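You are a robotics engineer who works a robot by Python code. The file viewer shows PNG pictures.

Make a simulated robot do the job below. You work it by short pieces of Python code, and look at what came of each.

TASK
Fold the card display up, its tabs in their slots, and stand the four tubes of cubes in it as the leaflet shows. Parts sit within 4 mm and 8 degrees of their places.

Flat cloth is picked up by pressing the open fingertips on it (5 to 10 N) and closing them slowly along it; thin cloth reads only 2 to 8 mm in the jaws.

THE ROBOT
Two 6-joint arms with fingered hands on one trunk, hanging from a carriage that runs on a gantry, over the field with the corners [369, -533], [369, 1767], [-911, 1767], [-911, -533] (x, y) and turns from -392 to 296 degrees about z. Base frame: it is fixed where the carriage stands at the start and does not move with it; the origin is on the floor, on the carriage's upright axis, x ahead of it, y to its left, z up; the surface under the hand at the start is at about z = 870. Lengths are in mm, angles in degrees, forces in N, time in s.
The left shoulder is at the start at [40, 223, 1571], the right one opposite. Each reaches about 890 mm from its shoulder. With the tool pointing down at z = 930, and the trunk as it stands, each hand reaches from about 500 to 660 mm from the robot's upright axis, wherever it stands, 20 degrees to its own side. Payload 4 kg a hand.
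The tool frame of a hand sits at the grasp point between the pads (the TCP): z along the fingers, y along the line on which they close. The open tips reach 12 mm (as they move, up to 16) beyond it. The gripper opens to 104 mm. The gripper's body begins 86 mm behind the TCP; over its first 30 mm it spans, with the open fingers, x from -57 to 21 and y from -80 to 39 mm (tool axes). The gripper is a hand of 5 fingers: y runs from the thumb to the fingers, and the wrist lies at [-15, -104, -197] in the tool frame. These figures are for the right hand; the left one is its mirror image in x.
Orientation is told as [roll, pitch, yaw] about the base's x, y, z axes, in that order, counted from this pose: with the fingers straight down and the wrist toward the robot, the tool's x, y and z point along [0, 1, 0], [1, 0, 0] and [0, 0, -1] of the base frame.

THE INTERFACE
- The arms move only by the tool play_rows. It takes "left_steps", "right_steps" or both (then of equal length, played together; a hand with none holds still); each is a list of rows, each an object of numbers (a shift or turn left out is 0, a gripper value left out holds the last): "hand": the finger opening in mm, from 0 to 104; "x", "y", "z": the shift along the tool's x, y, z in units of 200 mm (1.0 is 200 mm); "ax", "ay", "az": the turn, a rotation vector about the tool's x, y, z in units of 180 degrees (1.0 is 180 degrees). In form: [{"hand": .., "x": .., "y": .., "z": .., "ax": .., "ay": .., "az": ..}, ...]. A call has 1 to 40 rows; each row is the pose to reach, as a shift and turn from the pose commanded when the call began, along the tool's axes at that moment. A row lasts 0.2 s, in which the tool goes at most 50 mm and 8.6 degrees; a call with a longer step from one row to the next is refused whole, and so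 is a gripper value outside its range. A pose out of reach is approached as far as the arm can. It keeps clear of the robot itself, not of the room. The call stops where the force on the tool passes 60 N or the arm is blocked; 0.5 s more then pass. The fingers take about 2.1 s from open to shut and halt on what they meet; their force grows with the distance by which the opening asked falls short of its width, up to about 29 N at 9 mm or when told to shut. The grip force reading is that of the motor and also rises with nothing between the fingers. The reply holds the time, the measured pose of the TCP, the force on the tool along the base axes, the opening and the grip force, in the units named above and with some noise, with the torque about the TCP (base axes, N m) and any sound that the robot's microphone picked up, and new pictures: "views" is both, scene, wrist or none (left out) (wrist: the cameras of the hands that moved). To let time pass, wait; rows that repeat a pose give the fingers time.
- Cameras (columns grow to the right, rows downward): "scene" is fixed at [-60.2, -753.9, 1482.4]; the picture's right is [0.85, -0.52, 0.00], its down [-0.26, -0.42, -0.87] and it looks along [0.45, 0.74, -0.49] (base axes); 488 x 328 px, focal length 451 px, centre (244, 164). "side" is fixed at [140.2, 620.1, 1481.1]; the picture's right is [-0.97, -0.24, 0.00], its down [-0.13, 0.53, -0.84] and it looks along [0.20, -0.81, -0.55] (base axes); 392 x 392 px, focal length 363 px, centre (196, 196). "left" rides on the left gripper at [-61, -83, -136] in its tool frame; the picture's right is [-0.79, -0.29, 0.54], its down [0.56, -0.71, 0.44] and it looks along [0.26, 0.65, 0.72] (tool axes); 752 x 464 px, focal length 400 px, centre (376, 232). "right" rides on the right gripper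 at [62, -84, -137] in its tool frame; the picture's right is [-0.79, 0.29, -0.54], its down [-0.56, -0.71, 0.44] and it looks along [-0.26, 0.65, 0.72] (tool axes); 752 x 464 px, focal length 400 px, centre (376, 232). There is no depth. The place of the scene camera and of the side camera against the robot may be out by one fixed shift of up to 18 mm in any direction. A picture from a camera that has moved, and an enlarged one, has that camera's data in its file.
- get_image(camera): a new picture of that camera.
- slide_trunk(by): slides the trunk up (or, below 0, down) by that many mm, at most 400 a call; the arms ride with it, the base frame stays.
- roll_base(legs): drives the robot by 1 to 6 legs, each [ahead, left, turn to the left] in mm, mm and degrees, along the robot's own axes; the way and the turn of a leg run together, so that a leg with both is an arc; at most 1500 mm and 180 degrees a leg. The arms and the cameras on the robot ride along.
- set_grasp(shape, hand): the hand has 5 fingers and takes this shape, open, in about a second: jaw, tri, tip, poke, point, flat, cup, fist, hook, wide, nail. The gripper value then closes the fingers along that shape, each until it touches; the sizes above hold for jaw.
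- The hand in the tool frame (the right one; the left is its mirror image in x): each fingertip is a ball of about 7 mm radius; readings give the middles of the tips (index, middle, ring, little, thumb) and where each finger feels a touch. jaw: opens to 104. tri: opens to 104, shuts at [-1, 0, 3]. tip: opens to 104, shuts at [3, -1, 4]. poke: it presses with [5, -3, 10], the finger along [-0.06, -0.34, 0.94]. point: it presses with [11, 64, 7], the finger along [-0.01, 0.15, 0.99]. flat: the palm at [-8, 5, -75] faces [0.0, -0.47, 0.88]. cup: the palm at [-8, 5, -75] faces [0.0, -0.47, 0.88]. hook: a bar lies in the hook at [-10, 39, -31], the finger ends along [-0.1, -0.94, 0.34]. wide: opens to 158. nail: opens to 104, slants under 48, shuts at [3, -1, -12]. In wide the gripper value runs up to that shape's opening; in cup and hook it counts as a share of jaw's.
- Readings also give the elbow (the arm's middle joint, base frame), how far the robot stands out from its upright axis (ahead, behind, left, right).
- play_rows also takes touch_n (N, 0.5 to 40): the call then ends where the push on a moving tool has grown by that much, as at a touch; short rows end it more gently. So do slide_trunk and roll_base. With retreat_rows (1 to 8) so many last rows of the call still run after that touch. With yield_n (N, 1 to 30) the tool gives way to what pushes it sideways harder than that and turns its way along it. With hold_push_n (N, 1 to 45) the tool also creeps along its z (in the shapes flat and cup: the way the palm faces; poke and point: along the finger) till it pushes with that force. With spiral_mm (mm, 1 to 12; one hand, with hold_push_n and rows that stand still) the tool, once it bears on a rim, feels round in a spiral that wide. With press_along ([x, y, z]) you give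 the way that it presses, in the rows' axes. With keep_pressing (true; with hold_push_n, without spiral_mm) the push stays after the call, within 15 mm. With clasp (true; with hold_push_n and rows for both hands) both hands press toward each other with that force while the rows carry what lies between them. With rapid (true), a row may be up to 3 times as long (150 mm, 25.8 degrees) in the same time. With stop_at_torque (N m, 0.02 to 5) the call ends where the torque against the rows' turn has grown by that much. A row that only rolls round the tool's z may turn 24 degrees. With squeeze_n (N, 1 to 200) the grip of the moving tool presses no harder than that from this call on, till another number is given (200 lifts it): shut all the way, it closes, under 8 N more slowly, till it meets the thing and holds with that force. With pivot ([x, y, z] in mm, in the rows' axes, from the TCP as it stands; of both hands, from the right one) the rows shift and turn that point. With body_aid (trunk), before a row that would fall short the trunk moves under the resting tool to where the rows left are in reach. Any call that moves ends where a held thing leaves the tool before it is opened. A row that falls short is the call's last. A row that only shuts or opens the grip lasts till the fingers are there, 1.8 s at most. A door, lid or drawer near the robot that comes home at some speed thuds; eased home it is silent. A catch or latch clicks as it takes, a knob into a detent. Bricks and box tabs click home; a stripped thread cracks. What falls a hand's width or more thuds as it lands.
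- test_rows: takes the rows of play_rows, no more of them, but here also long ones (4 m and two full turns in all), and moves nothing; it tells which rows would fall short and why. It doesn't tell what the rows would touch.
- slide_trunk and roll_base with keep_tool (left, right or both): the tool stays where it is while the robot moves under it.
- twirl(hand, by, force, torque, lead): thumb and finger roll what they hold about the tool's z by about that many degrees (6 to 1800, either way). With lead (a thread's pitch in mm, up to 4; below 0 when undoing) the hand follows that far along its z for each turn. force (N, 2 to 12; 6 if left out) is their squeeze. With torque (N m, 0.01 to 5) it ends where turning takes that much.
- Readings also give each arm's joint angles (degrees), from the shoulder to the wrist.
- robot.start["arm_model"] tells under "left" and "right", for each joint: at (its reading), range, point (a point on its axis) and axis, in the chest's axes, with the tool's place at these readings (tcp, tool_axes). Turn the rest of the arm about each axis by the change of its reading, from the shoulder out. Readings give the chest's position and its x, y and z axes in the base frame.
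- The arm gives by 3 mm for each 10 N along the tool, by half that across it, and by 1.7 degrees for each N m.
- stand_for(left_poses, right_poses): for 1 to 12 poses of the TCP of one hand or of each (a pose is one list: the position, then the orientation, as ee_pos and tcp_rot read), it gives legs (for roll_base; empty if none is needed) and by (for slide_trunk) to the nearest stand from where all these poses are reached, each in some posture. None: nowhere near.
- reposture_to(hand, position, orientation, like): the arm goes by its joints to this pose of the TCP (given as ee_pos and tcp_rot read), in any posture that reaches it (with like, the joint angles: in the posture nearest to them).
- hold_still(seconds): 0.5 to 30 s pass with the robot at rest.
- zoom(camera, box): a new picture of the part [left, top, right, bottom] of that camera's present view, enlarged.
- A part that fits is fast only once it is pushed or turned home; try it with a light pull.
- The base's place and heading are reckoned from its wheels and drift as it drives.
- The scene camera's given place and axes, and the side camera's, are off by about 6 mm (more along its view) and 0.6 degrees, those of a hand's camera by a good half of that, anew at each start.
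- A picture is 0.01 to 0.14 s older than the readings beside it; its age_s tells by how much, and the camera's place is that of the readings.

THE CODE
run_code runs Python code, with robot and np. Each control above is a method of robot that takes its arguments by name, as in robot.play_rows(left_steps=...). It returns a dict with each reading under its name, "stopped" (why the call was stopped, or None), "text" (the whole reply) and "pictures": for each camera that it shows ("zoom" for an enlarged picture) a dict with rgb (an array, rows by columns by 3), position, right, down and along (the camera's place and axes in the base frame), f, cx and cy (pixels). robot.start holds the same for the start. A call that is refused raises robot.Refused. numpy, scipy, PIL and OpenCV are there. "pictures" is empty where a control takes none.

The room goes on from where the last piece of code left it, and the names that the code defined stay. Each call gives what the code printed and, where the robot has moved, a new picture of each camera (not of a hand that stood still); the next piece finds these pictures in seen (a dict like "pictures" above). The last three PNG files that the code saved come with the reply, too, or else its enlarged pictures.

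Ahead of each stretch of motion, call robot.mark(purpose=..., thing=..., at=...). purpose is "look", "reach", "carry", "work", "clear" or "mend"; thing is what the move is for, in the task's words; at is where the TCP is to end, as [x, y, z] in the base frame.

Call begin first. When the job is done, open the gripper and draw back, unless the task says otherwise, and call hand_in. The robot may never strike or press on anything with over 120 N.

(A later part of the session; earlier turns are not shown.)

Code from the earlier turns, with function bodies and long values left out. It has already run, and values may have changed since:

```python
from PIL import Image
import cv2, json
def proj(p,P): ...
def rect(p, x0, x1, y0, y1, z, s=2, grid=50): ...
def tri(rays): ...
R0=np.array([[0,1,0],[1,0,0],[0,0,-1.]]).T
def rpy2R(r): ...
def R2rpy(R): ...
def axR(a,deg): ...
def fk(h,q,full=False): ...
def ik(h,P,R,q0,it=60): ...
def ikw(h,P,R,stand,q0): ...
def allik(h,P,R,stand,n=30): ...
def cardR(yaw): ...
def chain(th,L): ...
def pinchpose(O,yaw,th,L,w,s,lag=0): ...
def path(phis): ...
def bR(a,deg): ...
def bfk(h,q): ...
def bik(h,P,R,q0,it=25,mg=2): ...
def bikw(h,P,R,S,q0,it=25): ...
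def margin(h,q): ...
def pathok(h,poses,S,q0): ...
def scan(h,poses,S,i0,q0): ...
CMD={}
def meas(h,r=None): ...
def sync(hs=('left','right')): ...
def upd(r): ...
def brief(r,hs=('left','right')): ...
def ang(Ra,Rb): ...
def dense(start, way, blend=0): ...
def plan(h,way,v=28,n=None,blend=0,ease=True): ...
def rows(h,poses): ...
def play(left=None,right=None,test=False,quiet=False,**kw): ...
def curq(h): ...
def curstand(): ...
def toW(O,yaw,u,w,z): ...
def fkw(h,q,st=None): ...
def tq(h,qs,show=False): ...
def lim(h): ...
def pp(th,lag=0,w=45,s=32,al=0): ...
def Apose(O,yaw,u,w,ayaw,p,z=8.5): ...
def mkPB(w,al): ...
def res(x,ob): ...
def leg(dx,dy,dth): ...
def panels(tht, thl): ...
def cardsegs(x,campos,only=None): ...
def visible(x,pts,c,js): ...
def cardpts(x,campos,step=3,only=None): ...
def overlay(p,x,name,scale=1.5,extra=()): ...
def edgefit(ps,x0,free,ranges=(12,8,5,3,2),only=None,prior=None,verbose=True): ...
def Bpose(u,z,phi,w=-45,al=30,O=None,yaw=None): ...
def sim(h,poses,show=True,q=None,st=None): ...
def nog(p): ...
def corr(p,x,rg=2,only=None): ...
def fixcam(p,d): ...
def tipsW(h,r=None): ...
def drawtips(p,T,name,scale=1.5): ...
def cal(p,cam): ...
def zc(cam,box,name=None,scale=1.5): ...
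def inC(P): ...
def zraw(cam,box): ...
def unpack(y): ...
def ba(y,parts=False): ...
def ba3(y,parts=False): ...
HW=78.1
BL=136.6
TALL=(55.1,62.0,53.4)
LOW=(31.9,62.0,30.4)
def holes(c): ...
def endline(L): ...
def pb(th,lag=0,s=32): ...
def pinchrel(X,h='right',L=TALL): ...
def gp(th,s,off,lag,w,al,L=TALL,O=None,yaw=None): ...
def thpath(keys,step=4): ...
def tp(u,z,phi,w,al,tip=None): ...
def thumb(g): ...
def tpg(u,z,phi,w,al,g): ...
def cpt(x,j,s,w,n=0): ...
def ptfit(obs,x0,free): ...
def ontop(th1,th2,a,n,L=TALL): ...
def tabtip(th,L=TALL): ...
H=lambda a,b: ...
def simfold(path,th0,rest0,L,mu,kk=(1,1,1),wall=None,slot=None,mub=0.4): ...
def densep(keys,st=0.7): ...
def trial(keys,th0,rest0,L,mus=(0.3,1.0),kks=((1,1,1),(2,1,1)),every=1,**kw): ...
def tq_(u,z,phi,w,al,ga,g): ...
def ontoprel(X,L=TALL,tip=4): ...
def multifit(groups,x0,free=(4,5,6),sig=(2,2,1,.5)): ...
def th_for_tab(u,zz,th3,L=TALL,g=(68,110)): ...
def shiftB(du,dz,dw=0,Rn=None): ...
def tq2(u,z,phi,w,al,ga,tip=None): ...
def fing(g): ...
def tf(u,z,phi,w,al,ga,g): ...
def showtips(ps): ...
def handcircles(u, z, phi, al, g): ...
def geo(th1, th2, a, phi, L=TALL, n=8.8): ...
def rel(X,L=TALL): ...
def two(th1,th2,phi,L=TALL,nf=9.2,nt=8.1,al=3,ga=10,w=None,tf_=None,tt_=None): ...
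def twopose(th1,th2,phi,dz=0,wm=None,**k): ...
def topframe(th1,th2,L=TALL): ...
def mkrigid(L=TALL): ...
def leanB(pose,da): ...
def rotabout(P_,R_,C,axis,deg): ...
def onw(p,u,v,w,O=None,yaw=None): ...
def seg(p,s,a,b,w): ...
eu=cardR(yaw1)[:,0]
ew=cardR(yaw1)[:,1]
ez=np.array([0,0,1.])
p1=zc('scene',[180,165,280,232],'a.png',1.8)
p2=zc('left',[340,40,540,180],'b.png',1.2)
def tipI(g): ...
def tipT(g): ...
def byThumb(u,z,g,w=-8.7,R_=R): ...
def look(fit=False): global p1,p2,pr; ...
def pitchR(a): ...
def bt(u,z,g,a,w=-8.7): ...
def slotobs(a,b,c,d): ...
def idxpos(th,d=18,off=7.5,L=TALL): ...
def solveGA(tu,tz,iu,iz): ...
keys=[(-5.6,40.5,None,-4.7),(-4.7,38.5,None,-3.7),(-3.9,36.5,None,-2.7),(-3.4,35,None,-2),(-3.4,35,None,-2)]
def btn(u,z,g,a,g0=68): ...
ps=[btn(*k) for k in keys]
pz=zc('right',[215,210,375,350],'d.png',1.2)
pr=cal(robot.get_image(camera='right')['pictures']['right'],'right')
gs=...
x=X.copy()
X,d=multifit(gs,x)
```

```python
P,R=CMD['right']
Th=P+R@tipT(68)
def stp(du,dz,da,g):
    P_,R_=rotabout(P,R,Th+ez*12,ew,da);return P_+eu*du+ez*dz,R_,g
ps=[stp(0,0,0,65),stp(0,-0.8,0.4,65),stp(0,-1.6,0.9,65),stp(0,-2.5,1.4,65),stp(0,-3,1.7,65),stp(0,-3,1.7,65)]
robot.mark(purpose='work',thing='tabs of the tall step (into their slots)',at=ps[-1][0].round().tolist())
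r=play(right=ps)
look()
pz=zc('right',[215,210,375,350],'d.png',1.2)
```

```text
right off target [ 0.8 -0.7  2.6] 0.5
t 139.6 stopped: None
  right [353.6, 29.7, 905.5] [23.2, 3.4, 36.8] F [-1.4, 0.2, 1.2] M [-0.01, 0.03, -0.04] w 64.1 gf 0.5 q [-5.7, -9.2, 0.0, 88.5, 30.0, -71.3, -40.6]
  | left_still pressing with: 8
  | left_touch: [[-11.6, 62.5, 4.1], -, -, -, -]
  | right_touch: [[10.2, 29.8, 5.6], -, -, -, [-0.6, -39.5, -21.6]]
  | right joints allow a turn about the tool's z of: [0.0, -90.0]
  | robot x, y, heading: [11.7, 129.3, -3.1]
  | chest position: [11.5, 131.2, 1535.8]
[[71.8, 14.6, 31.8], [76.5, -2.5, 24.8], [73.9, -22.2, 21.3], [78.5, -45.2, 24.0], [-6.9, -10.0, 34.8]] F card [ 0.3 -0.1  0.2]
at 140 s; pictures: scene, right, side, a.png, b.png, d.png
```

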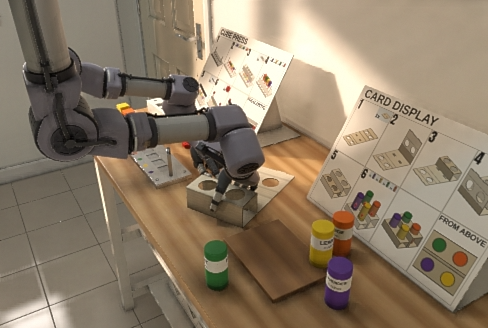

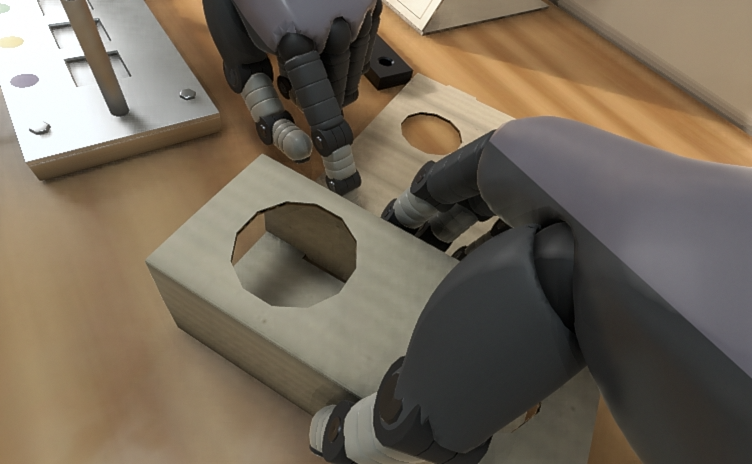

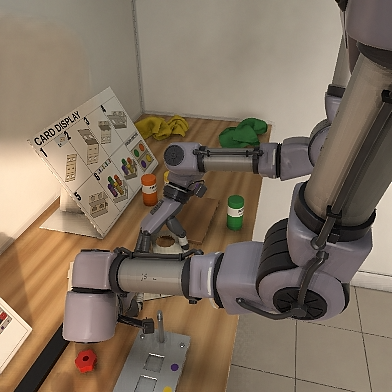

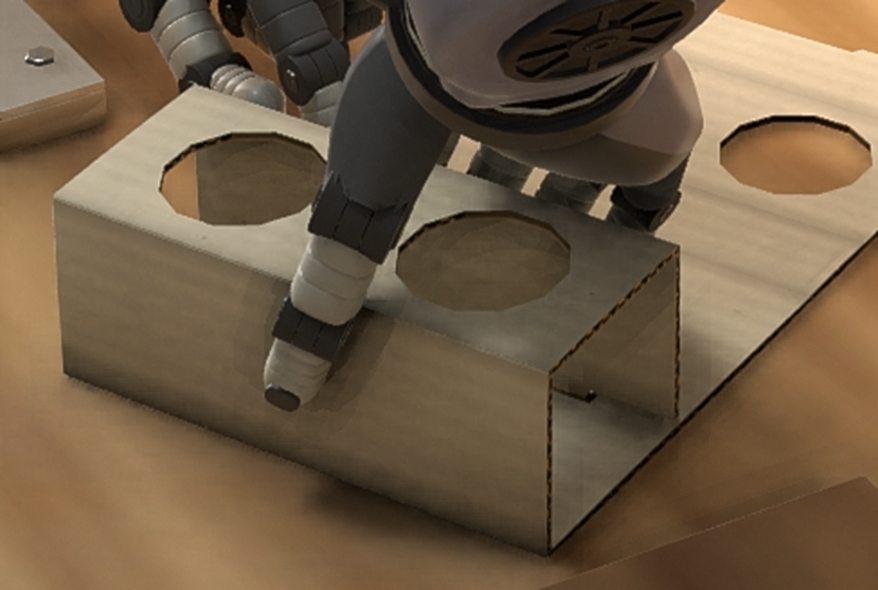

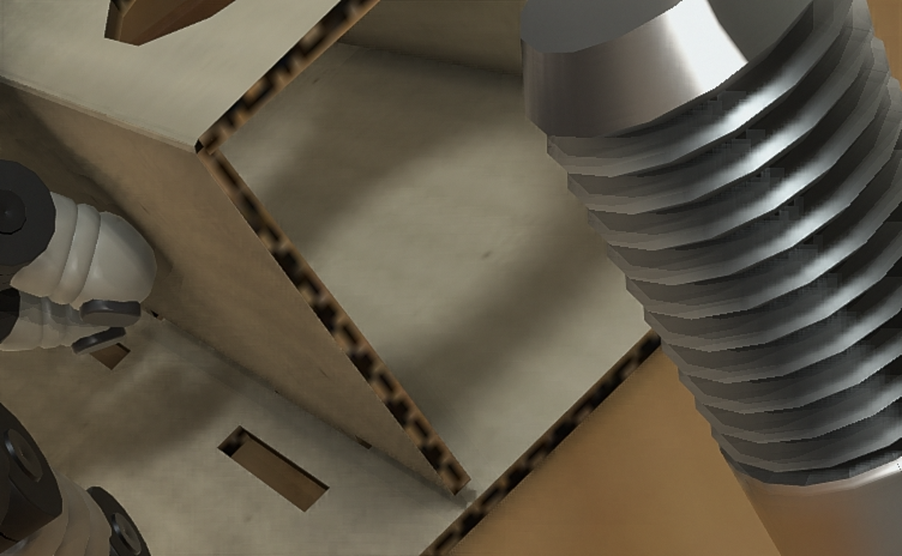

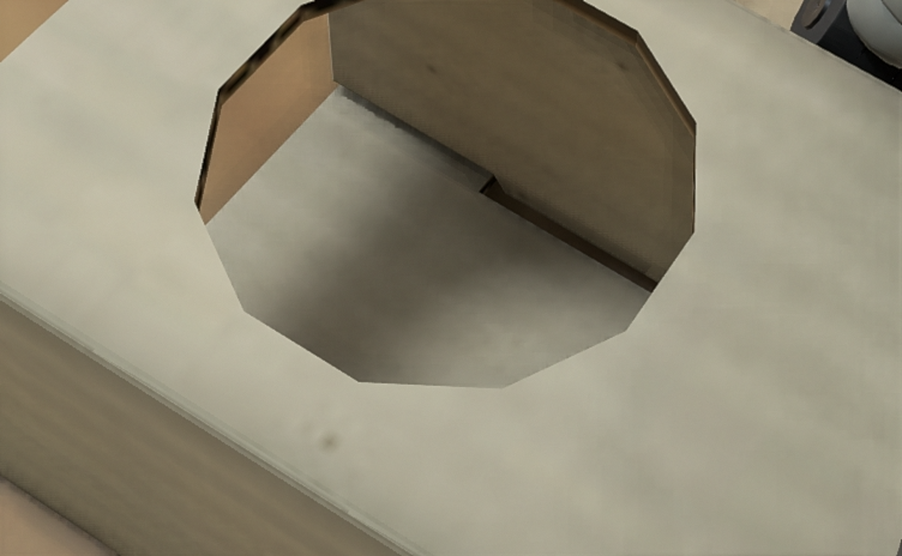

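```python
ps=[stp(-0.6,-3,1.9,None),stp(-1.0,-3.6,2.2,None),stp(-1.2,-4.6,2.5,None),stp(-1.2,-5.8,2.8,None),stp(-1.2,-7,3,None),stp(-1.2,-7,3,None),stp(-1.2,-7,3,None)]
r=play(right=ps)
look()
pz=zc('right',[215,210,375,350],'d.png',1.2)
```

```text
right off target [0.6 0.1 3.7] 0.2
t 141.5 stopped: None
  right [352.1, 29.9, 901.7] [23.4, 4.9, 37.0] F [-0.5, 0.5, 2.4] M [-0.01, 0.02, -0.05] w 62.2 gf 0.9 q [-5.0, -9.3, 0.0, 87.1, 28.9, -71.7, -39.9]
  | left_mean force: [0.29, 0.08, 8.55]
  | left_still pressing with: 8
  | left_touch: [[-11.8, 62.3, 3.8], -, -, -, -]
  | right_mean force: [-0.18, 0.41, 3.18]
  | right_touch: [[10.3, 30.9, 4.0], -, -, -, [-1.5, -40.3, -23.9]]
  | right joints allow a turn about the tool's z of: [0.0, -90.0]
  | robot x, y, heading: [11.7, 129.3, -3.1]
  | chest position: [11.6, 131.3, 1535.8]
  | heard: click, click
[[70.4, 15.5, 27.1], [73.5, -1.5, 19.3], [71.9, -21.9, 16.6], [76.3, -44.9, 19.2], [-6.4, -9.2, 32.6]] F card [0.  0.4 3.2]
at 141 s; pictures: scene, right, side, a.png, b.png, d.png
```

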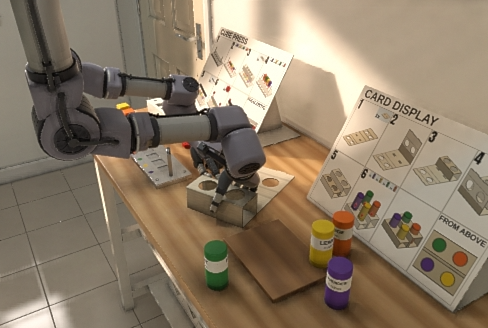

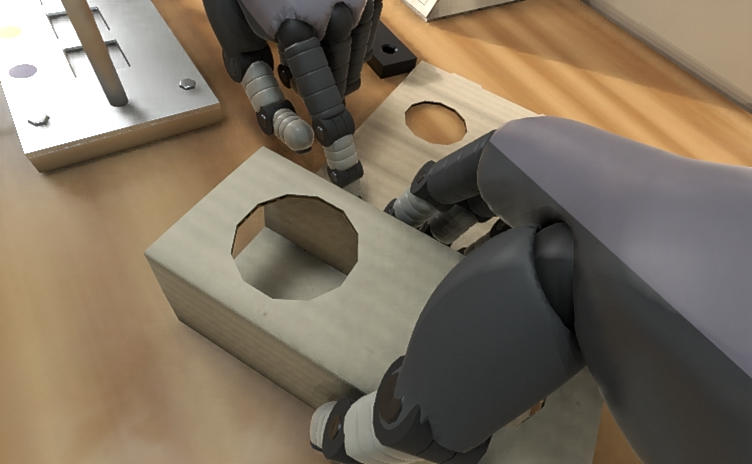

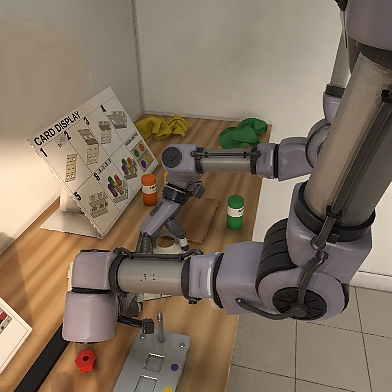

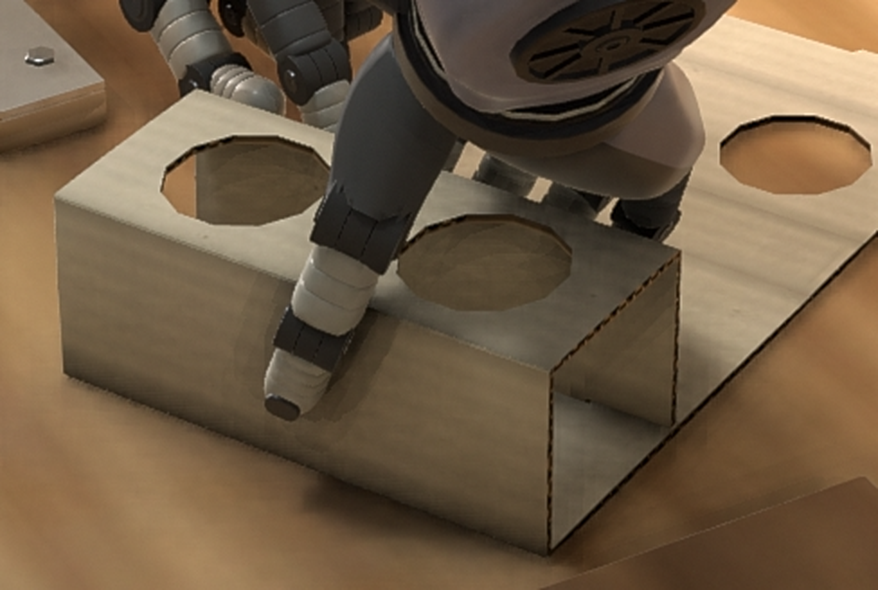

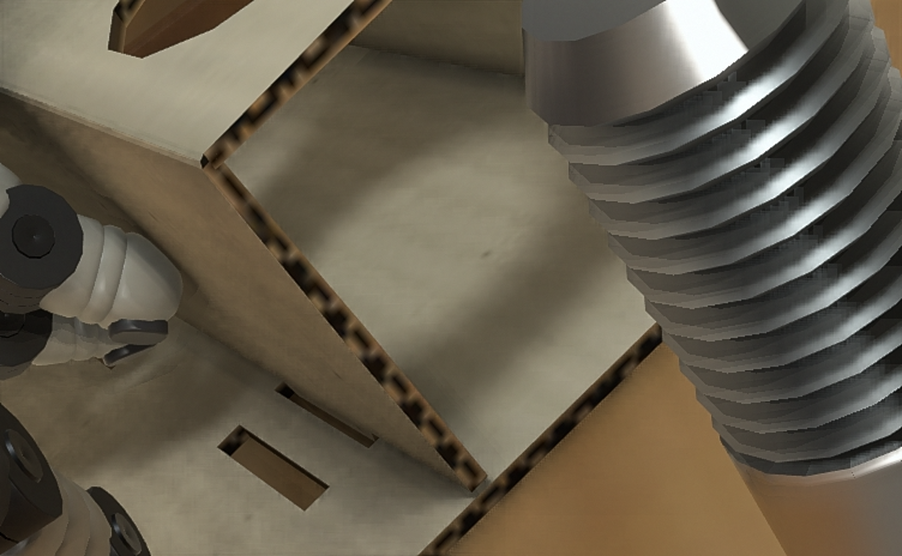

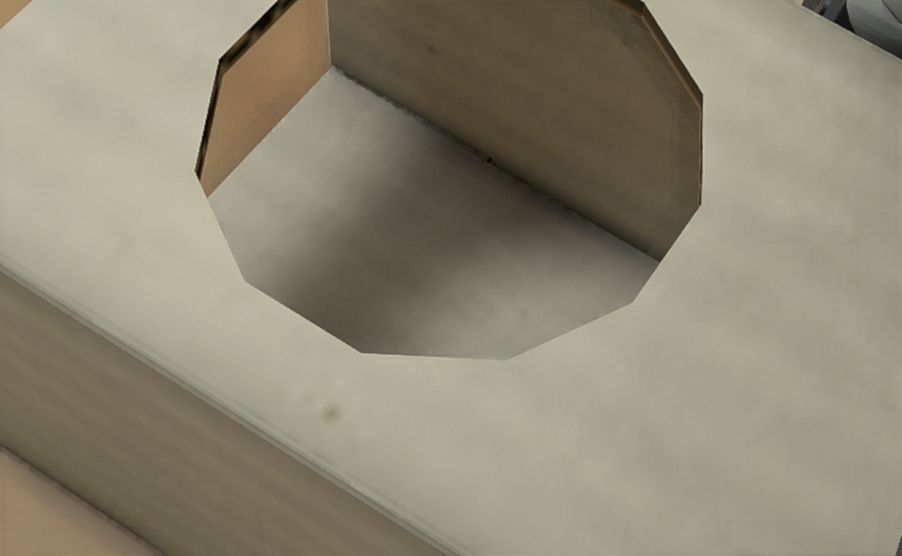

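```python
pr=cal(robot.get_image(camera='right')['pictures']['right'],'right')
gs=[(p1,1.8,[((1,0,-HW),(549,552)),((2,0,-HW),(552,371)),((3,0,-HW),(679,251)),((3,'L',-HW),(673,426)),((3,0,HW),(196,90)),((1,0,HW),(65,372)),((2,0,HW),(56,198))]),
    (p2,1.2,[((3,'L',HW,1.5),(489,481)),((3,'L',HW,-1.5),(475,493)),((3,0,HW),(212,163)),((0,76.9,53.2,1.5),(305,511)),((0,72.2,53.2,1.5),(328,487)),((0,72.2,23.2,1.5),(241,426)),((0,76.9,23.2,1.5),(218,447)),((0,64.8,23.2,1.5),(275,390))])]
x=X.copy();x[4:7]=(92,88,92)
X,d=multifit(gs,x)
print(chain(X[4:7],TALL)[0].round(1))
for j in robot.start['arm_model']['left']['joints'] if 'joints' in robot.start['arm_model']['left'] else [robot.start['arm_model']['left']]: print(j)
```

```text
multifit [318.3, 15.3, 871.3, 25.4, 92.4, 86.8, 93.9, 0.0, 0.0, 0.0] offs [[1.2, -1.4, -0.2, 1.0], [0.5, -2.8, 0.4, 0.4]] rms 1.06 max 2.9
[[ 0.   0. ]
 [ 2.3 55.1]
 [64.3 55.9]
 [61.4  2.6]]
{'at': [26.9, -14.51, 0.0, 64.05, 162.44, 54.93, -172.28], 'range': [[-66.0, 170.0], [-23.0, 147.0], [0.0, 0.0], [2.0, 144.0], [-164.0, 164.0], [-115.0, 115.0], [-172.0, 172.0]], 'point': [[40.0, 152.4, 0.0], [40.0, 223.0, 0.0], [85.2, 197.1, -89.1], [217.7, 136.8, -283.4], [316.0, 119.1, -310.0], [518.0, 34.1, -309.0], [551.1, 34.1, -352.9]], 'axis': [[0.0, -1.0, 0.0], [0.8918, 0.0, 0.4524], [0.0, 0.0, 0.0], [-0.1134, -0.9681, 0.2235], [-0.9935, 0.1096, -0.0291], [0.107, 0.991, 0.0808], [-0.6017, -0.0002, 0.7987]], 'slides': [False, False, False, False, False, False, False], 'tcp': [622.4, 19.1, -506.2], 'tool_axes': [[-0.0003, 1.0, 0.0], [1.0, 0.0003, -0.0001], [-0.0001, 0.0, -1.0]]}
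at 141 s; pictures: none, as the robot has not moved
```

```python
O1=np.array([319.5,13.8,871.3]);yaw1=26.3;X[:3]=O1;X[3]=yaw1
ps_=zc('scene',[130,130,400,311],'a.png',2)
Image.fromarray(rect(ps_,120,600,-380,320,869.8,1.4)).save('b.png')
pd=zc('side',[110,150,290,330],'c.png',2.4)
```

```text
at 141 s; pictures: a.png, b.png, c.png
```

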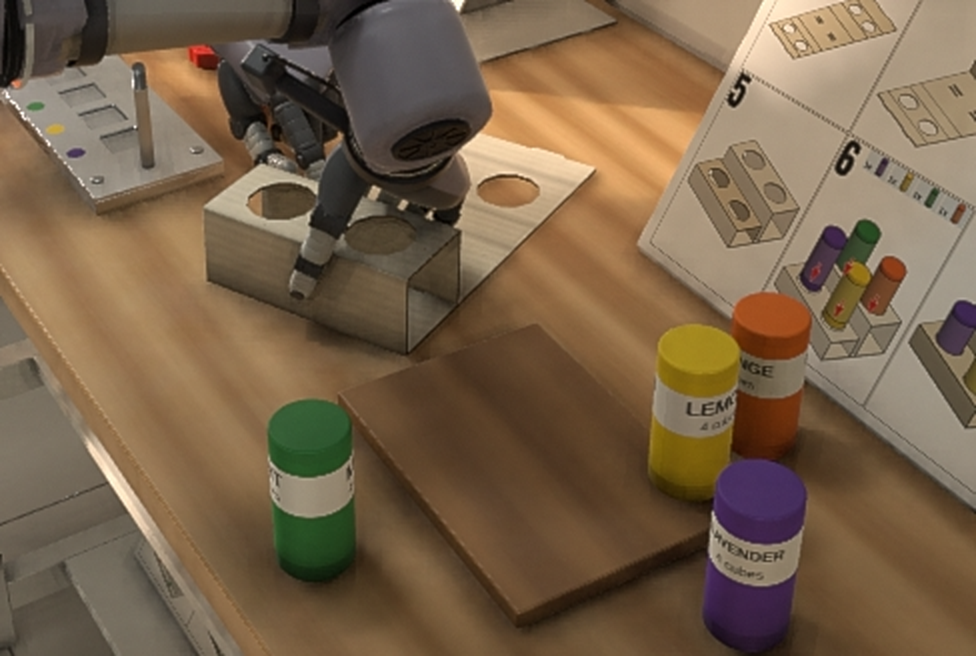

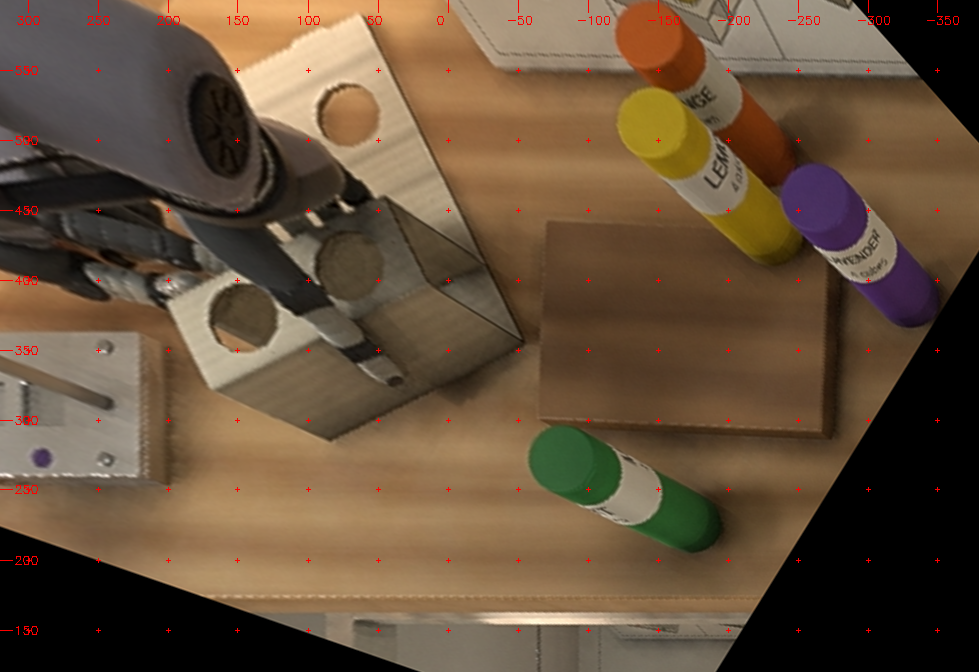

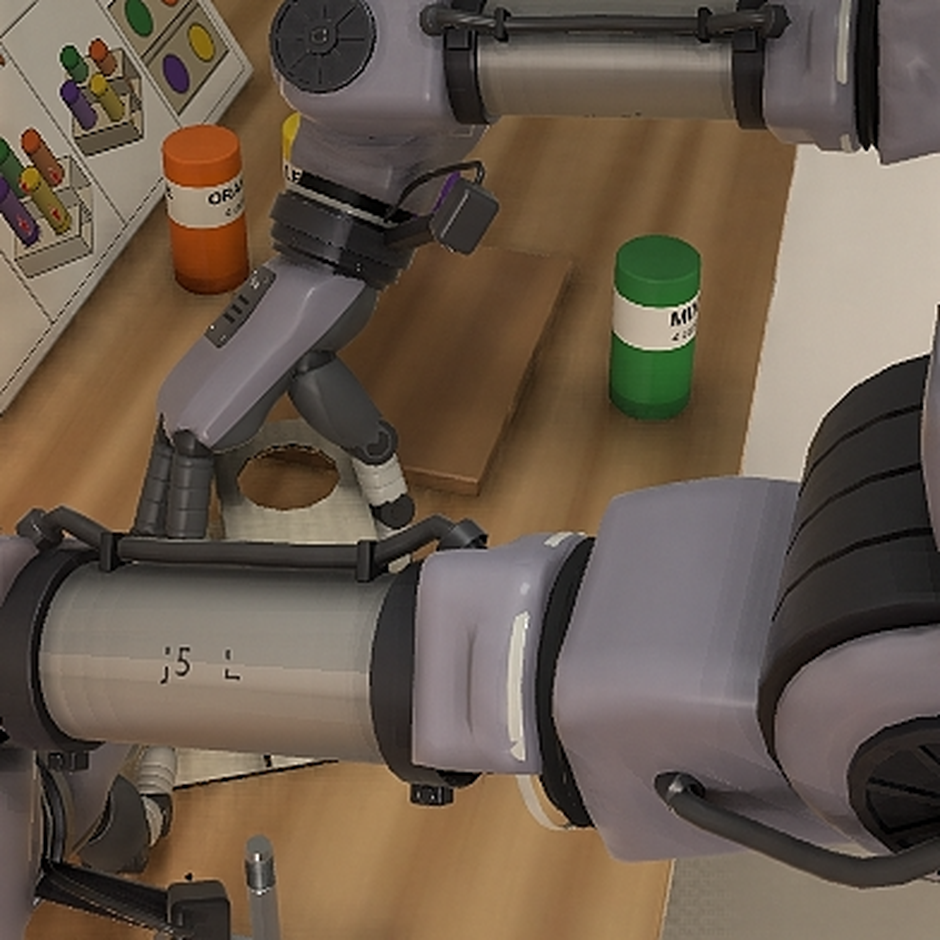

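```python
TIPL=np.array([-11.2,63.5,-0.7]);TIPR=np.array([11.2,63.5,-0.7])
XE=170.
def cardF(yawf,y6=None,L=27,ymid=62):
    u=cardR(yawf)[:,0];u6=BL+LOW[0]+LOW[1]
    Ox=XE-(u6-L)*u[0];Oy=ymid-120*u[1]
    return np.array([Ox,Oy,871.3])
def Lpose(O,yaw,v,z,phi,ga,ro,w=0):
    Rm=cardR(yaw+180)@axR([0,0,1],ga)@axR([0,1,0],phi-90)@R0@axR([0,0,1],ro)
    return toW(O,yaw,BL-v,w,z)-Rm@TIPL,Rm
def Hpose(O,yaw,u,z,ay,p,w=0):
    Rm=cardR(yaw)@axR([0,0,1],ay)@axR([0,1,0],-p)@R0
    return toW(O,yaw,u,w,z)-Rm@TIPR,Rm
Pg,Rg=meas('right');pl_=inC(Pg);Rl_=cardR(yaw1).T@Rg
def carry(O,yaw,dz=0): return O+cardR(yaw)@pl_+[0,0,dz],cardR(yaw)@Rl_
def margin(h,Q,E):
    L=lim(h).copy().astype(float);L[1,0]=-10;L[2,0]=15;L[2,1]=125
    m=np.minimum(Q-L[:,0],L[:,1]-Q).min(2);m=np.minimum(m,np.abs(Q[:,:,4])-10)
    return np.where(E<3,m,-99).min(1)
res=[]
for yawf in (145,160,175):
    O=cardF(yawf)
    G=np.array([[hd,f,l,z] for hd in (20,35,50,65) for f in (330,400,470) for l in (-120,-60,0,60) for z in (1440,1536)],float)
    C=toW(O,yawf,130,0,0)
    S=np.array([[*(C[:2]-(cardR(hd)@np.array([f,l,0]))[:2]),hd,z] for hd,f,l,z in G])
    Q,E=scan('right',[carry(O,yawf)],S,0,np.array([0,0,85,20,-70,-110.]));mc=margin('right',Q,E)
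    best=np.full(len(S),-99.);arg=[None]*len(S)
    for ay in (0,-30,-60):
        Q2,E2=scan('right',[Hpose(O,yawf,189,8,ay,12),Hpose(O,yawf,48,64,ay,12)],S,0,Q[:,0]);m=margin('right',Q2,E2)
        for i in np.where(m>best)[0]: arg[i]=ay
        best=np.maximum(best,m)
    bl=np.full(len(S),-99.);al=[None]*len(S)
    for ro in (0,-45,-90,45,90):
        for ga in (0,25):
            ps=[Lpose(O,yawf,-116,-12,32,ga,ro),Lpose(O,yawf,-72,12,45,ga,ro),Lpose(O,yawf,-30,70,45,ga,ro),Lpose(O,yawf,45,40,58,ga,ro)]
            Q3,E3=scan('left',ps,S,3,np.array([0,10,80,40,-60,-90.]));m=margin('left',Q3,E3)
            for i in np.where(m>bl)[0]: al[i]=(ro,ga)
            bl=np.maximum(bl,m)
    tot=np.minimum(np.minimum(mc,best),bl)
    for i in np.argsort(-tot)[:6]: print(yawf,G[i],S[i].round(),'carry',mc[i].round(),'hold',best[i].round(),arg[i],'left',bl[i].round(),al[i])
```

```text
145 [  20.  330. -120. 1440.] [-121.   68.   20. 1440.] carry -99.0 hold 12.0 -30 left -99.0 None
145 [  20.  330. -120. 1536.] [-121.   68.   20. 1536.] carry 2.0 hold 11.0 -30 left -99.0 None
145 [  20.  330.  -60. 1440.] [-100.   11.   20. 1440.] carry -99.0 hold 1.0 -30 left -99.0 None
145 [  20.  330.  -60. 1536.] [-100.   11.   20. 1536.] carry -99.0 hold 4.0 -30 left -99.0 None
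145 [  20.  330.    0. 1440.] [ -80.  -45.   20. 1440.] carry -99.0 hold -99.0 None left 2.0 (45, 0)
145 [  20.  330.    0. 1536.] [ -80.  -45.   20. 1536.] carry -99.0 hold -99.0 None left -99.0 None
160 [  20.  330. -120. 1440.] [-112.   65.   20. 1440.] carry -99.0 hold 15.0 -60 left -99.0 None
160 [  20.  330. -120. 1536.] [-112.   65.   20. 1536.] carry -99.0 hold -99.0 None left -99.0 None
160 [  20.  330.  -60. 1440.] [ -92.    9.   20. 1440.] carry -99.0 hold 2.0 -60 left -99.0 None
160 [  20.  330.  -60. 1536.] [ -92.    9.   20. 1536.] carry -99.0 hold 5.0 -60 left -99.0 None
160 [  20.  330.    0. 1440.] [ -71.  -47.   20. 1440.] carry -99.0 hold -99.0 None left -99.0 None
160 [  20.  330.    0. 1536.] [ -71.  -47.   20. 1536.] carry -99.0 hold -99.0 None left -99.0 None
175 [  20.  330. -120. 1440.] [-108.   63.   20. 1440.] carry -99.0 hold 15.0 -60 left -99.0 None
175 [  20.  330. -120. 1536.] [-108.   63.   20. 1536.] carry -99.0 hold 14.0 -60 left -99.0 None
175 [  20.  330.  -60. 1440.] [ -87.    6.   20. 1440.] carry -99.0 hold 5.0 -60 left -99.0 None
175 [  20.  330.  -60. 1536.] [ -87.    6.   20. 1536.] carry -99.0 hold 6.0 -60 left -99.0 None
175 [  20.  330.    0. 1440.] [ -67.  -50.   20. 1440.] carry -99.0 hold -99.0 None left -99.0 None
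175 [  20.  330.    0. 1536.] [ -67.  -50.   20. 1536.] carry -99.0 hold -99.0 None left -99.0 None
at 141 s; pictures: none, as the robot has not moved
```

```python
import time
t0=time.time()
yawf=160;O=cardF(yawf)
G=np.array([[hd,f,l,z] for hd in (20,40,60,80) for f in (330,420,510,600) for l in (-180,-100,-20,60) for z in (1250,1390,1530)],float)
C=toW(O,yawf,130,0,0)
S=np.array([[*(C[:2]-(cardR(hd)@np.array([f,l,0]))[:2]),hd,z] for hd,f,l,z in G])
Q,E=scan('right',[carry(O,yawf)],S,0,np.array([0,0,85,20,-70,-110.]));mc=margin('right',Q,E)
print('carry');
for i in np.argsort(-mc)[:8]: print(G[i],mc[i].round(),Q[i,0].round())
for ro in (0,45,90,135,-45,-90):
    ps=[Lpose(O,yawf,-116,-12,32,0,ro),Lpose(O,yawf,-72,12,45,0,ro),Lpose(O,yawf,-30,70,45,0,ro),Lpose(O,yawf,45,40,58,0,ro)]
    print('ro',ro,'wrist rel',(cardR(yawf).T@(ps[0][1]@np.array([15,-104,-197]))).round())
    for q0 in ([0,10,80,40,-60,-90.],[0,10,80,-60,-60,60.]):
        Q3,E3=scan('left',ps,S,3,np.array(q0));m=margin('left',Q3,E3)
        for i in np.argsort(-m)[:2]: print('   ',G[i],m[i].round(),Q3[i,0].round(),Q3[i,3].round())
print(time.time()-t0)
```

```text
carry
[  80.  420. -180. 1530.] 18.0 [ 30.   8.  39.  37. -95. -93.]
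[  80.  330. -180. 1530.] 12.0 [   8.   10.   72.   42. -103.  -84.]
[  80.  330. -100. 1530.] 11.0 [   7.    1.   75.   34. -102.  -81.]
[  80.  420. -100. 1530.] 10.0 [ 26.   0.  47.  33. -95. -86.]
[  40.  330. -180. 1530.] 9.0 [  30.   -1.   37.   11. -104. -122.]
[  60.  330. -180. 1530.] 8.0 [  19.    4.   56.   27. -107. -104.]
[  60.  330. -100. 1530.] 6.0 [  18.   -4.   58.   21. -106.  -99.]
[  80.  510. -100. 1390.] 4.0 [  38.    1.   54.   35. -111.  -75.]
ro 0 wrist rel [222. -15.  16.]
    [  60.  510.   60. 1250.] 14.0 [  24.   23.   51.  115.  -96. -102.] [ 19.   4.  96.  70. -90. -63.]
    [  60.  330.   60. 1390.] 13.0 [   9.   22.   40.  115. -102. -127.] [-11.   5. 107.  72. -81. -81.]
    [  60.  510.   60. 1250.] 14.0 [  24.   23.   51.  115.  -96. -102.] [ 19.   4.  96.  70. -90. -63.]
    [  60.  330.   60. 1390.] 13.0 [   9.   22.   40.  115. -102. -127.] [-11.   5. 107.  72. -81. -81.]
ro 45 wrist rel [200. -84.  51.]
    [  40.  330.   60. 1390.] 12.0 [  -7.   26.   73.  113.  -91. -149.] [  -3.    2.  105.   65.  -94. -103.]
    [  40.  510.   60. 1250.] 11.0 [  15.   26.   75.  111.  -92. -125.] [  30.    1.   86.   66. -100.  -91.]
    [  40.  330.   60. 1390.] 12.0 [  -7.   26.   73.  113.  -91. -149.] [  -3.    2.  105.   65.  -94. -103.]
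    [  40.  510.   60. 1250.] 11.0 [  15.   26.   75.  111.  -92. -125.] [  30.    1.   86.   66. -100.  -91.]
ro 90 wrist rel [ 159. -104.  117.]
    [  20.  600.   60. 1250.] 5.0 [  20.   18.   92.   82.  -91. -136.] [  61.   -5.   39.   46.  -98. -129.]
    [  20.  510.   60. 1390.] 5.0 [   5.   17.   86.   82.  -84. -155.] [  36.   -5.   60.   43.  -96. -133.]
    [  20.  330.   60. 1530.] 14.0 [-11.  16.  50. -88.  76. -27.] [   7.    4.   61. -128.   80.   23.]
    [  20.  420.   60. 1530.] 13.0 [  5.  14.  33. -92.  77. -28.] [  26.    3.   33. -128.   75.   16.]
ro 135 wrist rel [122. -63. 176.]
    [  20.  330. -180. 1250.] -99.0 [   0.   51.  128. -162.  -71. -154.] [  62.   10.   19. -162. -113. -100.]
    [  20.  330. -180. 1390.] -99.0 [ -29.   -9.  116. -162.   90.  -24.] [ -53.   -9.  132. -162.    4.  -85.]
    [  20.  330. -180. 1250.] -99.0 [  32.   -9.  124. -133. -113.  129.] [  59.   -9.   50. -108. -113.  131.]
    [  20.  330. -180. 1390.] -99.0 [ -31.   -9.  113. -151.  -60.  170.] [  17.   -9.   89. -123. -113.  170.]
ro -45 wrist rel [212.  63.  33.]
    [  80.  510.   60. 1250.] 10.0 [ 22.  24.  60. 109. -86. -59.] [ 11.   0. 110.  58. -89. -30.]
    [  80.  330.   60. 1390.] 8.0 [  2.  23.  56. 114. -88. -82.] [-21.   1. 117.  61. -76. -51.]
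    [  80.  510.   60. 1250.] 10.0 [ 22.  24.  60. 109. -86. -59.] [ 11.   0. 110.  58. -89. -30.]
    [  80.  330.   60. 1390.] 8.0 [  2.  23.  56. 114. -88. -82.] [-21.   1. 117.  61. -76. -51.]
ro -90 wrist rel [175. 104.  92.]
    [  20.  330. -180. 1250.] -99.0 [ -64.   -9.  121. -120.   34. -170.] [ -64.   -9.  141. -162.   50. -170.]
    [  20.  330. -180. 1390.] -99.0 [-55.  -9.  88. -52.  31.  64.] [ -51.   -9.  118. -112.   29.   72.]
    [  20.  330. -180. 1250.] -99.0 [-64.  -9. 109. -84.  45.  86.] [ -45.   -9.  139. -148.   18.  150.]
    [  20.  330. -180. 1390.] -99.0 [-55.  -9.  88. -52.  31.  64.] [ -53.   -9.  114. -114.   21.   82.]
2.2788443565368652
at 141 s; pictures: none, as the robot has not moved
```

```python
t0=time.time()
def cardF(yawf,L=None,ymid=55):
    u=cardR(yawf)[:,0];u6=BL+LOW[0]+LOW[1];L=12+11/abs(u[0]) if L is None else L
    return np.array([XE-(u6-L)*u[0],ymid-120*u[1],871.3])
G=np.array([[hd,f,l,z] for hd in (0,15,30,45,60) for f in (330,400,470,540) for l in (-120,-70,-20,30) for z in (1330,1430,1530)],float)
for yawf in (118,130,142):
    O=cardF(yawf);C=toW(O,yawf,130,0,0)
    S=np.array([[*(C[:2]-(cardR(hd)@np.array([f,l,0]))[:2]),hd,z] for hd,f,l,z in G])
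    Q,E=scan('right',[carry(O,yawf)],S,0,np.array([0,0,85,20,-70,-110.]));mc=margin('right',Q,E)
    best=np.full(len(S),-99.);arg=[None]*len(S)
    for ay in (0,-35):
        Q2,E2=scan('right',[Hpose(O,yawf,189,8,ay,15),Hpose(O,yawf,48,64,ay,12)],S,0,Q[:,0]);m=margin('right',Q2,E2)
        for i in np.where(m>best)[0]: arg[i]=ay
        best=np.maximum(best,m)
    bl=np.full(len(S),-99.);al=[None]*len(S)
    for ro in (0,30,60,90):
        for ga in (0,25,45):
            ps=[Lpose(O,yawf,-116,-12,32,ga,ro),Lpose(O,yawf,-72,12,42,ga,ro),Lpose(O,yawf,-30,70,42,ga,ro),Lpose(O,yawf,45,40,50,ga,ro)]
            Q3,E3=scan('left',ps,S,3,np.array([0,10,80,40,-60,-90.]));m=margin('left',Q3,E3)
            for i in np.where(m>bl)[0]: al[i]=(ro,ga,Q3[i,0].round(),Q3[i,3].round())
            bl=np.maximum(bl,m)
    tot=np.minimum(np.minimum(mc,best),bl)
    for i in np.argsort(-tot)[:4]: print(yawf,O.round(),G[i],S[i].round(),'carry',mc[i].round(),Q[i,0].round(),'hold',best[i].round(),arg[i],'left',bl[i].round(),al[i])
print(time.time()-t0)
```

```text
118 [262. -51. 871.] [   0.  330. -120. 1330.] [-129.  184.    0. 1330.] carry -99.0 [  26.   -7.   94.   21. -113.  -99.] hold -0.0 -35 left -99.0 None
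118 [262. -51. 871.] [   0.  330. -120. 1430.] [-129.  184.    0. 1430.] carry -99.0 [  21.   -8.   72.   11. -113. -111.] hold 14.0 -35 left -99.0 None
118 [262. -51. 871.] [   0.  330. -120. 1530.] [-129.  184.    0. 1530.] carry 3.0 [  28.   -7.   40.   10. -104. -116.] hold 13.0 -35 left -99.0 None
118 [262. -51. 871.] [   0.  330.  -70. 1330.] [-129.  134.    0. 1330.] carry -99.0 [  25.   -9.   91.    7. -113. -106.] hold 0.0 -35 left -99.0 None
130 [299. -37. 871.] [   0.  330. -120. 1330.] [-114.  183.    0. 1330.] carry -99.0 [  28.   -9.   85.   -4. -113. -125.] hold 5.0 -35 left -99.0 None
130 [299. -37. 871.] [   0.  330. -120. 1430.] [-114.  183.    0. 1430.] carry -99.0 [  25.   -9.   64.   -1. -113. -124.] hold 14.0 -35 left -99.0 None
130 [299. -37. 871.] [   0.  330. -120. 1530.] [-114.  183.    0. 1530.] carry -99.0 [  35.   -9.   25.    3.  -98. -124.] hold 13.0 -35 left -99.0 None
130 [299. -37. 871.] [   0.  330.  -70. 1330.] [-114.  133.    0. 1330.] carry -99.0 [  28.   -9.   83.  -13. -113. -128.] hold 4.0 -35 left -99.0 None
142 [331. -19. 871.] [   0.  330. -120. 1330.] [-101.  181.    0. 1330.] carry -99.0 [  28.   -9.   78.  -22. -113. -145.] hold -99.0 None left -99.0 None
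142 [331. -19. 871.] [   0.  330. -120. 1430.] [-101.  181.    0. 1430.] carry -99.0 [  26.   -9.   59.  -11. -113. -135.] hold 5.0 -35 left -99.0 None
142 [331. -19. 871.] [   0.  330. -120. 1530.] [-101.  181.    0. 1530.] carry -99.0 [  43.   -9.    8.   -4.  -90. -130.] hold -99.0 None left -99.0 None
142 [331. -19. 871.] [   0.  330.  -70. 1330.] [-101.  131.    0. 1330.] carry -99.0 [  28.   -9.   78.  -29. -113. -145.] hold -99.0 None left -99.0 None
8.580106258392334
at 141 s; pictures: none, as the robot has not moved
```

```python
t0=time.time()
G=np.array([[hd,f,l,z] for hd in (0,20,40,60) for f in (330,420,510) for l in (-60,-20,20,60) for z in (1250,1350,1450)],float)
for yawf in (125,145,165):
    O=cardF(yawf);C=toW(O,yawf,130,0,0)
    S=np.array([[*(C[:2]-(cardR(hd)@np.array([f,l,0]))[:2]),hd,z] for hd,f,l,z in G])
    best=np.full(len(S),-99.);arg=[None]*len(S)
    for ay in (0,-35,-60):
      for p in (12,30):
        Q2,E2=scan('right',[Hpose(O,yawf,189,8,ay,p),Hpose(O,yawf,48,64,ay,12)],S,0,np.array([0,0,85,20,-70,-100.]));m=margin('right',Q2,E2)
        for i in np.where(m>best)[0]: arg[i]=(ay,p,Q2[i,0].round())
        best=np.maximum(best,m)
    bl=np.full(len(S),-99.);al=[None]*len(S)
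    for ro in (0,30,60,90):
        for ga in (0,25,45):
            ps=[Lpose(O,yawf,-116,-12,32,ga,ro),Lpose(O,yawf,-72,12,42,ga,ro),Lpose(O,yawf,-30,70,42,ga,ro),Lpose(O,yawf,45,40,50,ga,ro)]
            Q3,E3=scan('left',ps,S,3,np.array([0,10,80,40,-60,-90.]));m=margin('left',Q3,E3)
            for i in np.where(m>bl)[0]: al[i]=(ro,ga,Q3[i,0].round(),Q3[i,3].round())
            bl=np.maximum(bl,m)
    tot=np.minimum(best,bl)
    for i in np.argsort(-tot)[:4]: print(yawf,O.round(),G[i],S[i].round(),'hold',best[i].round(),arg[i],'left',bl[i].round(),al[i])
print(time.time()-t0)
G=np.array([[x_,y_,hd,z] for hd in (0,15,30,45,60,75) for x_ in (-80,-20,40,100) for y_ in (-250,-180,-110,-40,30,100,170) for z in (1450,1536,1600)],float)
for yawf in (125,145,165):
    O=cardF(yawf);Q,E=scan('right',[carry(O,yawf)],G,0,np.array([0,0,85,20,-70,-110.]));mc=margin('right',Q,E)
    for hd in (0,15,30,45,60):
        I=np.where(G[:,2]==hd)[0];i=I[mc[I].argmax()];print(yawf,G[i],mc[i].round(),Q[i,0].round())
```

```text
125 [284. -43. 871.] [   0.  420.  -20. 1450.] [-210.   83.    0. 1450.] hold 6.0 (-35, 30, array([  10.,   -4.,   68.,   64.,  -84., -101.])) left 5.0 (30, 0, array([  12.,   12.,   34.,  109.,  -88., -158.]), array([   6.,   -5.,   75.,   71.,  -70., -113.]))
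125 [284. -43. 871.] [   0.  510.  -20. 1350.] [-300.   83.    0. 1350.] hold 6.0 (-35, 30, array([ 21.,  -4.,  72.,  63., -90., -87.])) left 4.0 (30, 0, array([   9.,   14.,   65.,  108.,  -79., -132.]), array([ 18.,  -6.,  78.,  66., -75., -98.]))
125 [284. -43. 871.] [   0.  330.  -20. 1450.] [-120.   83.    0. 1450.] hold 5.0 (-35, 30, array([ -6.,  -5.,  86.,  63., -86., -99.])) left 3.0 (30, 0, array([  -7.,   14.,   58.,  113.,  -84., -154.]), array([  -9.,   -7.,   92.,   69.,  -72., -113.]))
125 [284. -43. 871.] [  40.  510.  -20. 1250.] [-194. -249.   40. 1250.] hold 4.0 (0, 30, array([ 23.,  -6.,  87.,  61., -93., -70.])) left 3.0 (30, 25, array([  35.,   14.,   45.,  101.,  -98., -125.]), array([ 24.,  -7.,  87.,  67., -94., -89.]))
145 [338. -14. 871.] [  20.  420.  -20. 1450.] [-170.  -64.   20. 1450.] hold 6.0 (-35, 30, array([  10.,   -4.,   68.,   64.,  -84., -101.])) left 5.0 (30, 0, array([  12.,   12.,   34.,  109.,  -88., -158.]), array([   6.,   -5.,   75.,   71.,  -70., -113.]))
145 [338. -14. 871.] [   0.  510.   20. 1450.] [-279.   41.    0. 1450.] hold 5.0 (-60, 30, array([  23.,   -5.,   49.,   65.,  -75., -104.])) left 8.0 (60, 0, array([   4.,   13.,   63.,  101.,  -71., -159.]), array([  21.,   -2.,   63.,   63.,  -68., -124.]))
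145 [338. -14. 871.] [  20.  510.  -20. 1350.] [-255.  -95.   20. 1350.] hold 6.0 (-35, 30, array([ 21.,  -4.,  72.,  63., -90., -87.])) left 4.0 (30, 0, array([   9.,   14.,   65.,  108.,  -79., -132.]), array([ 18.,  -6.,  78.,  66., -75., -98.]))
145 [338. -14. 871.] [  20.  330.  -20. 1450.] [ -85.  -33.   20. 1450.] hold 5.0 (-35, 30, array([ -6.,  -5.,  86.,  63., -86., -99.])) left 3.0 (30, 0, array([  -7.,   14.,   58.,  113.,  -84., -154.]), array([  -9.,   -7.,   92.,   69.,  -72., -113.]))
165 [370.  24. 871.] [  40.  420.  -20. 1450.] [ -90. -197.   40. 1450.] hold 6.0 (-35, 30, array([  10.,   -4.,   68.,   64.,  -84., -101.])) left 5.0 (30, 0, array([  12.,   12.,   34.,  109.,  -88., -158.]), array([   6.,   -5.,   75.,   71.,  -70., -113.]))
165 [370.  24. 871.] [  20.  510.   20. 1450.] [-228. -136.   20. 1450.] hold 5.0 (-60, 30, array([  23.,   -5.,   49.,   65.,  -75., -104.])) left 8.0 (60, 0, array([   4.,   13.,   63.,  101.,  -71., -159.]), array([  21.,   -2.,   63.,   63.,  -68., -124.]))
165 [370.  24. 871.] [  40.  510.  -20. 1350.] [-159. -255.   40. 1350.] hold 6.0 (-35, 30, array([ 21.,  -4.,  72.,  63., -90., -87.])) left 4.0 (30, 0, array([   9.,   14.,   65.,  108.,  -79., -132.]), array([ 18.,  -6.,  78.,  66., -75., -98.]))
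165 [370.  24. 871.] [  40.  330.  -20. 1450.] [ -21. -139.   40. 1450.] hold 5.0 (-35, 30, array([ -6.,  -5.,  86.,  63., -86., -99.])) left 3.0 (30, 0, array([  -7.,   14.,   58.,  113.,  -84., -154.]), array([  -9.,   -7.,   92.,   69.,  -72., -113.]))
7.564542770385742
125 [ -80. -250.    0. 1450.] -99.0 [  16.   -9.   73.  -65. -113. -119.]
125 [ -80.  170.   15. 1600.] 11.0 [  16.    1.   45.   18.  -96. -117.]
125 [ -20.  170.   30. 1600.] 19.0 [ -10.   11.   76.   36.  -96. -104.]
125 [ -20.  170.   45. 1600.] 30.0 [-25.  20.  84.  53. -84. -95.]
125 [ -80.  100.   60. 1600.] 37.0 [-27.  27.  81.  67. -75. -88.]
145 [ -80. -250.    0. 1450.] -99.0 [  22.   -9.   58.  -54. -113. -122.]
145 [ -80.  170.   15. 1536.] 6.0 [  18.   -4.   53.    3. -109. -129.]
145 [ -80.  170.   30. 1600.] 17.0 [  12.    7.   49.   19.  -98. -124.]
145 [  40.  170.   45. 1600.] 20.0 [ -22.   11.   84.   34.  -95. -108.]
145 [ -20.  170.   60. 1600.] 33.0 [ -30.   24.   83.   55.  -82. -102.]
165 [ -80. -250.    0. 1450.] -99.0 [  25.   -9.   46.  -58. -113. -133.]
165 [ -80. -250.   15. 1450.] -99.0 [  53.   -9.    4.   -8. -101. -105.]
165 [ -80.  170.   30. 1600.] 11.0 [  19.    1.   37.    3.  -95. -139.]
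165 [ -80.  100.   45. 1600.] 16.0 [  10.    7.   51.   16.  -99. -128.]
165 [  40.  170.   60. 1600.] 22.0 [ -27.   12.   86.   32.  -93. -113.]
at 141 s; pictures: none, as the robot has not moved
```

```python
SPH=np.array([(11,63,-1,7),(11,60,-20,9),(11,57,-40,10),(11,54,-60,11),(-10,-7,-56,8),(-26,-9,-62,8),(-42,-11,-67,8),(-10,22,-46,12),(-30,22,-50,12),(-48,18,-56,12)]+
 [(x_,y_,z_,r_) for x_ in (-42,-17,8) for y_,z_,r_ in ((38,-80,15),(10,-95,17),(-20,-110,19))]+
 [(18,31.6,-27,8),(18,10,-36,10),(15,-12,-52,13),(10,-30,-80,20),(-15,-50,-135,38),(-15,-78,-166,45),(-15,-104,-197,58),(62,-84,-137,26)],float)
def sph(h,P_,R_,S_=None):
    s=(SPH if S_ is None else S_).copy()
    if h=='left': s[:,0]*=-1
    return np.c_[P_+s[:,:3]@R_.T,s[:,3]]
def drawsph(p,S_,name,scale=1.5):
    im=np.ascontiguousarray(cv2.resize(p['rgb'],None,fx=scale,fy=scale,interpolation=cv2.INTER_CUBIC))
    for s in S_:
        d=(s[:3]-p['position'])@p['along']
        if d>20:
            u=proj(p,s[:3])*scale;cv2.circle(im,(int(u[0]),int(u[1])),int(p['f']*s[3]/d*scale),(0,255,255),1,cv2.LINE_AA)
    Image.fromarray(im).save(name)
drawsph(pr,sph('left',*meas('left')),'a.png',1.4)
drawsph(pd,sph('left',*meas('left')),'b.png',2)
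pz2=zc('left',[0,0,752,464],None);drawsph(pz2,sph('left',*meas('left'))[:-1],'c.png',1.2)
```

```text
at 141 s; pictures: a.png, b.png, c.png
```

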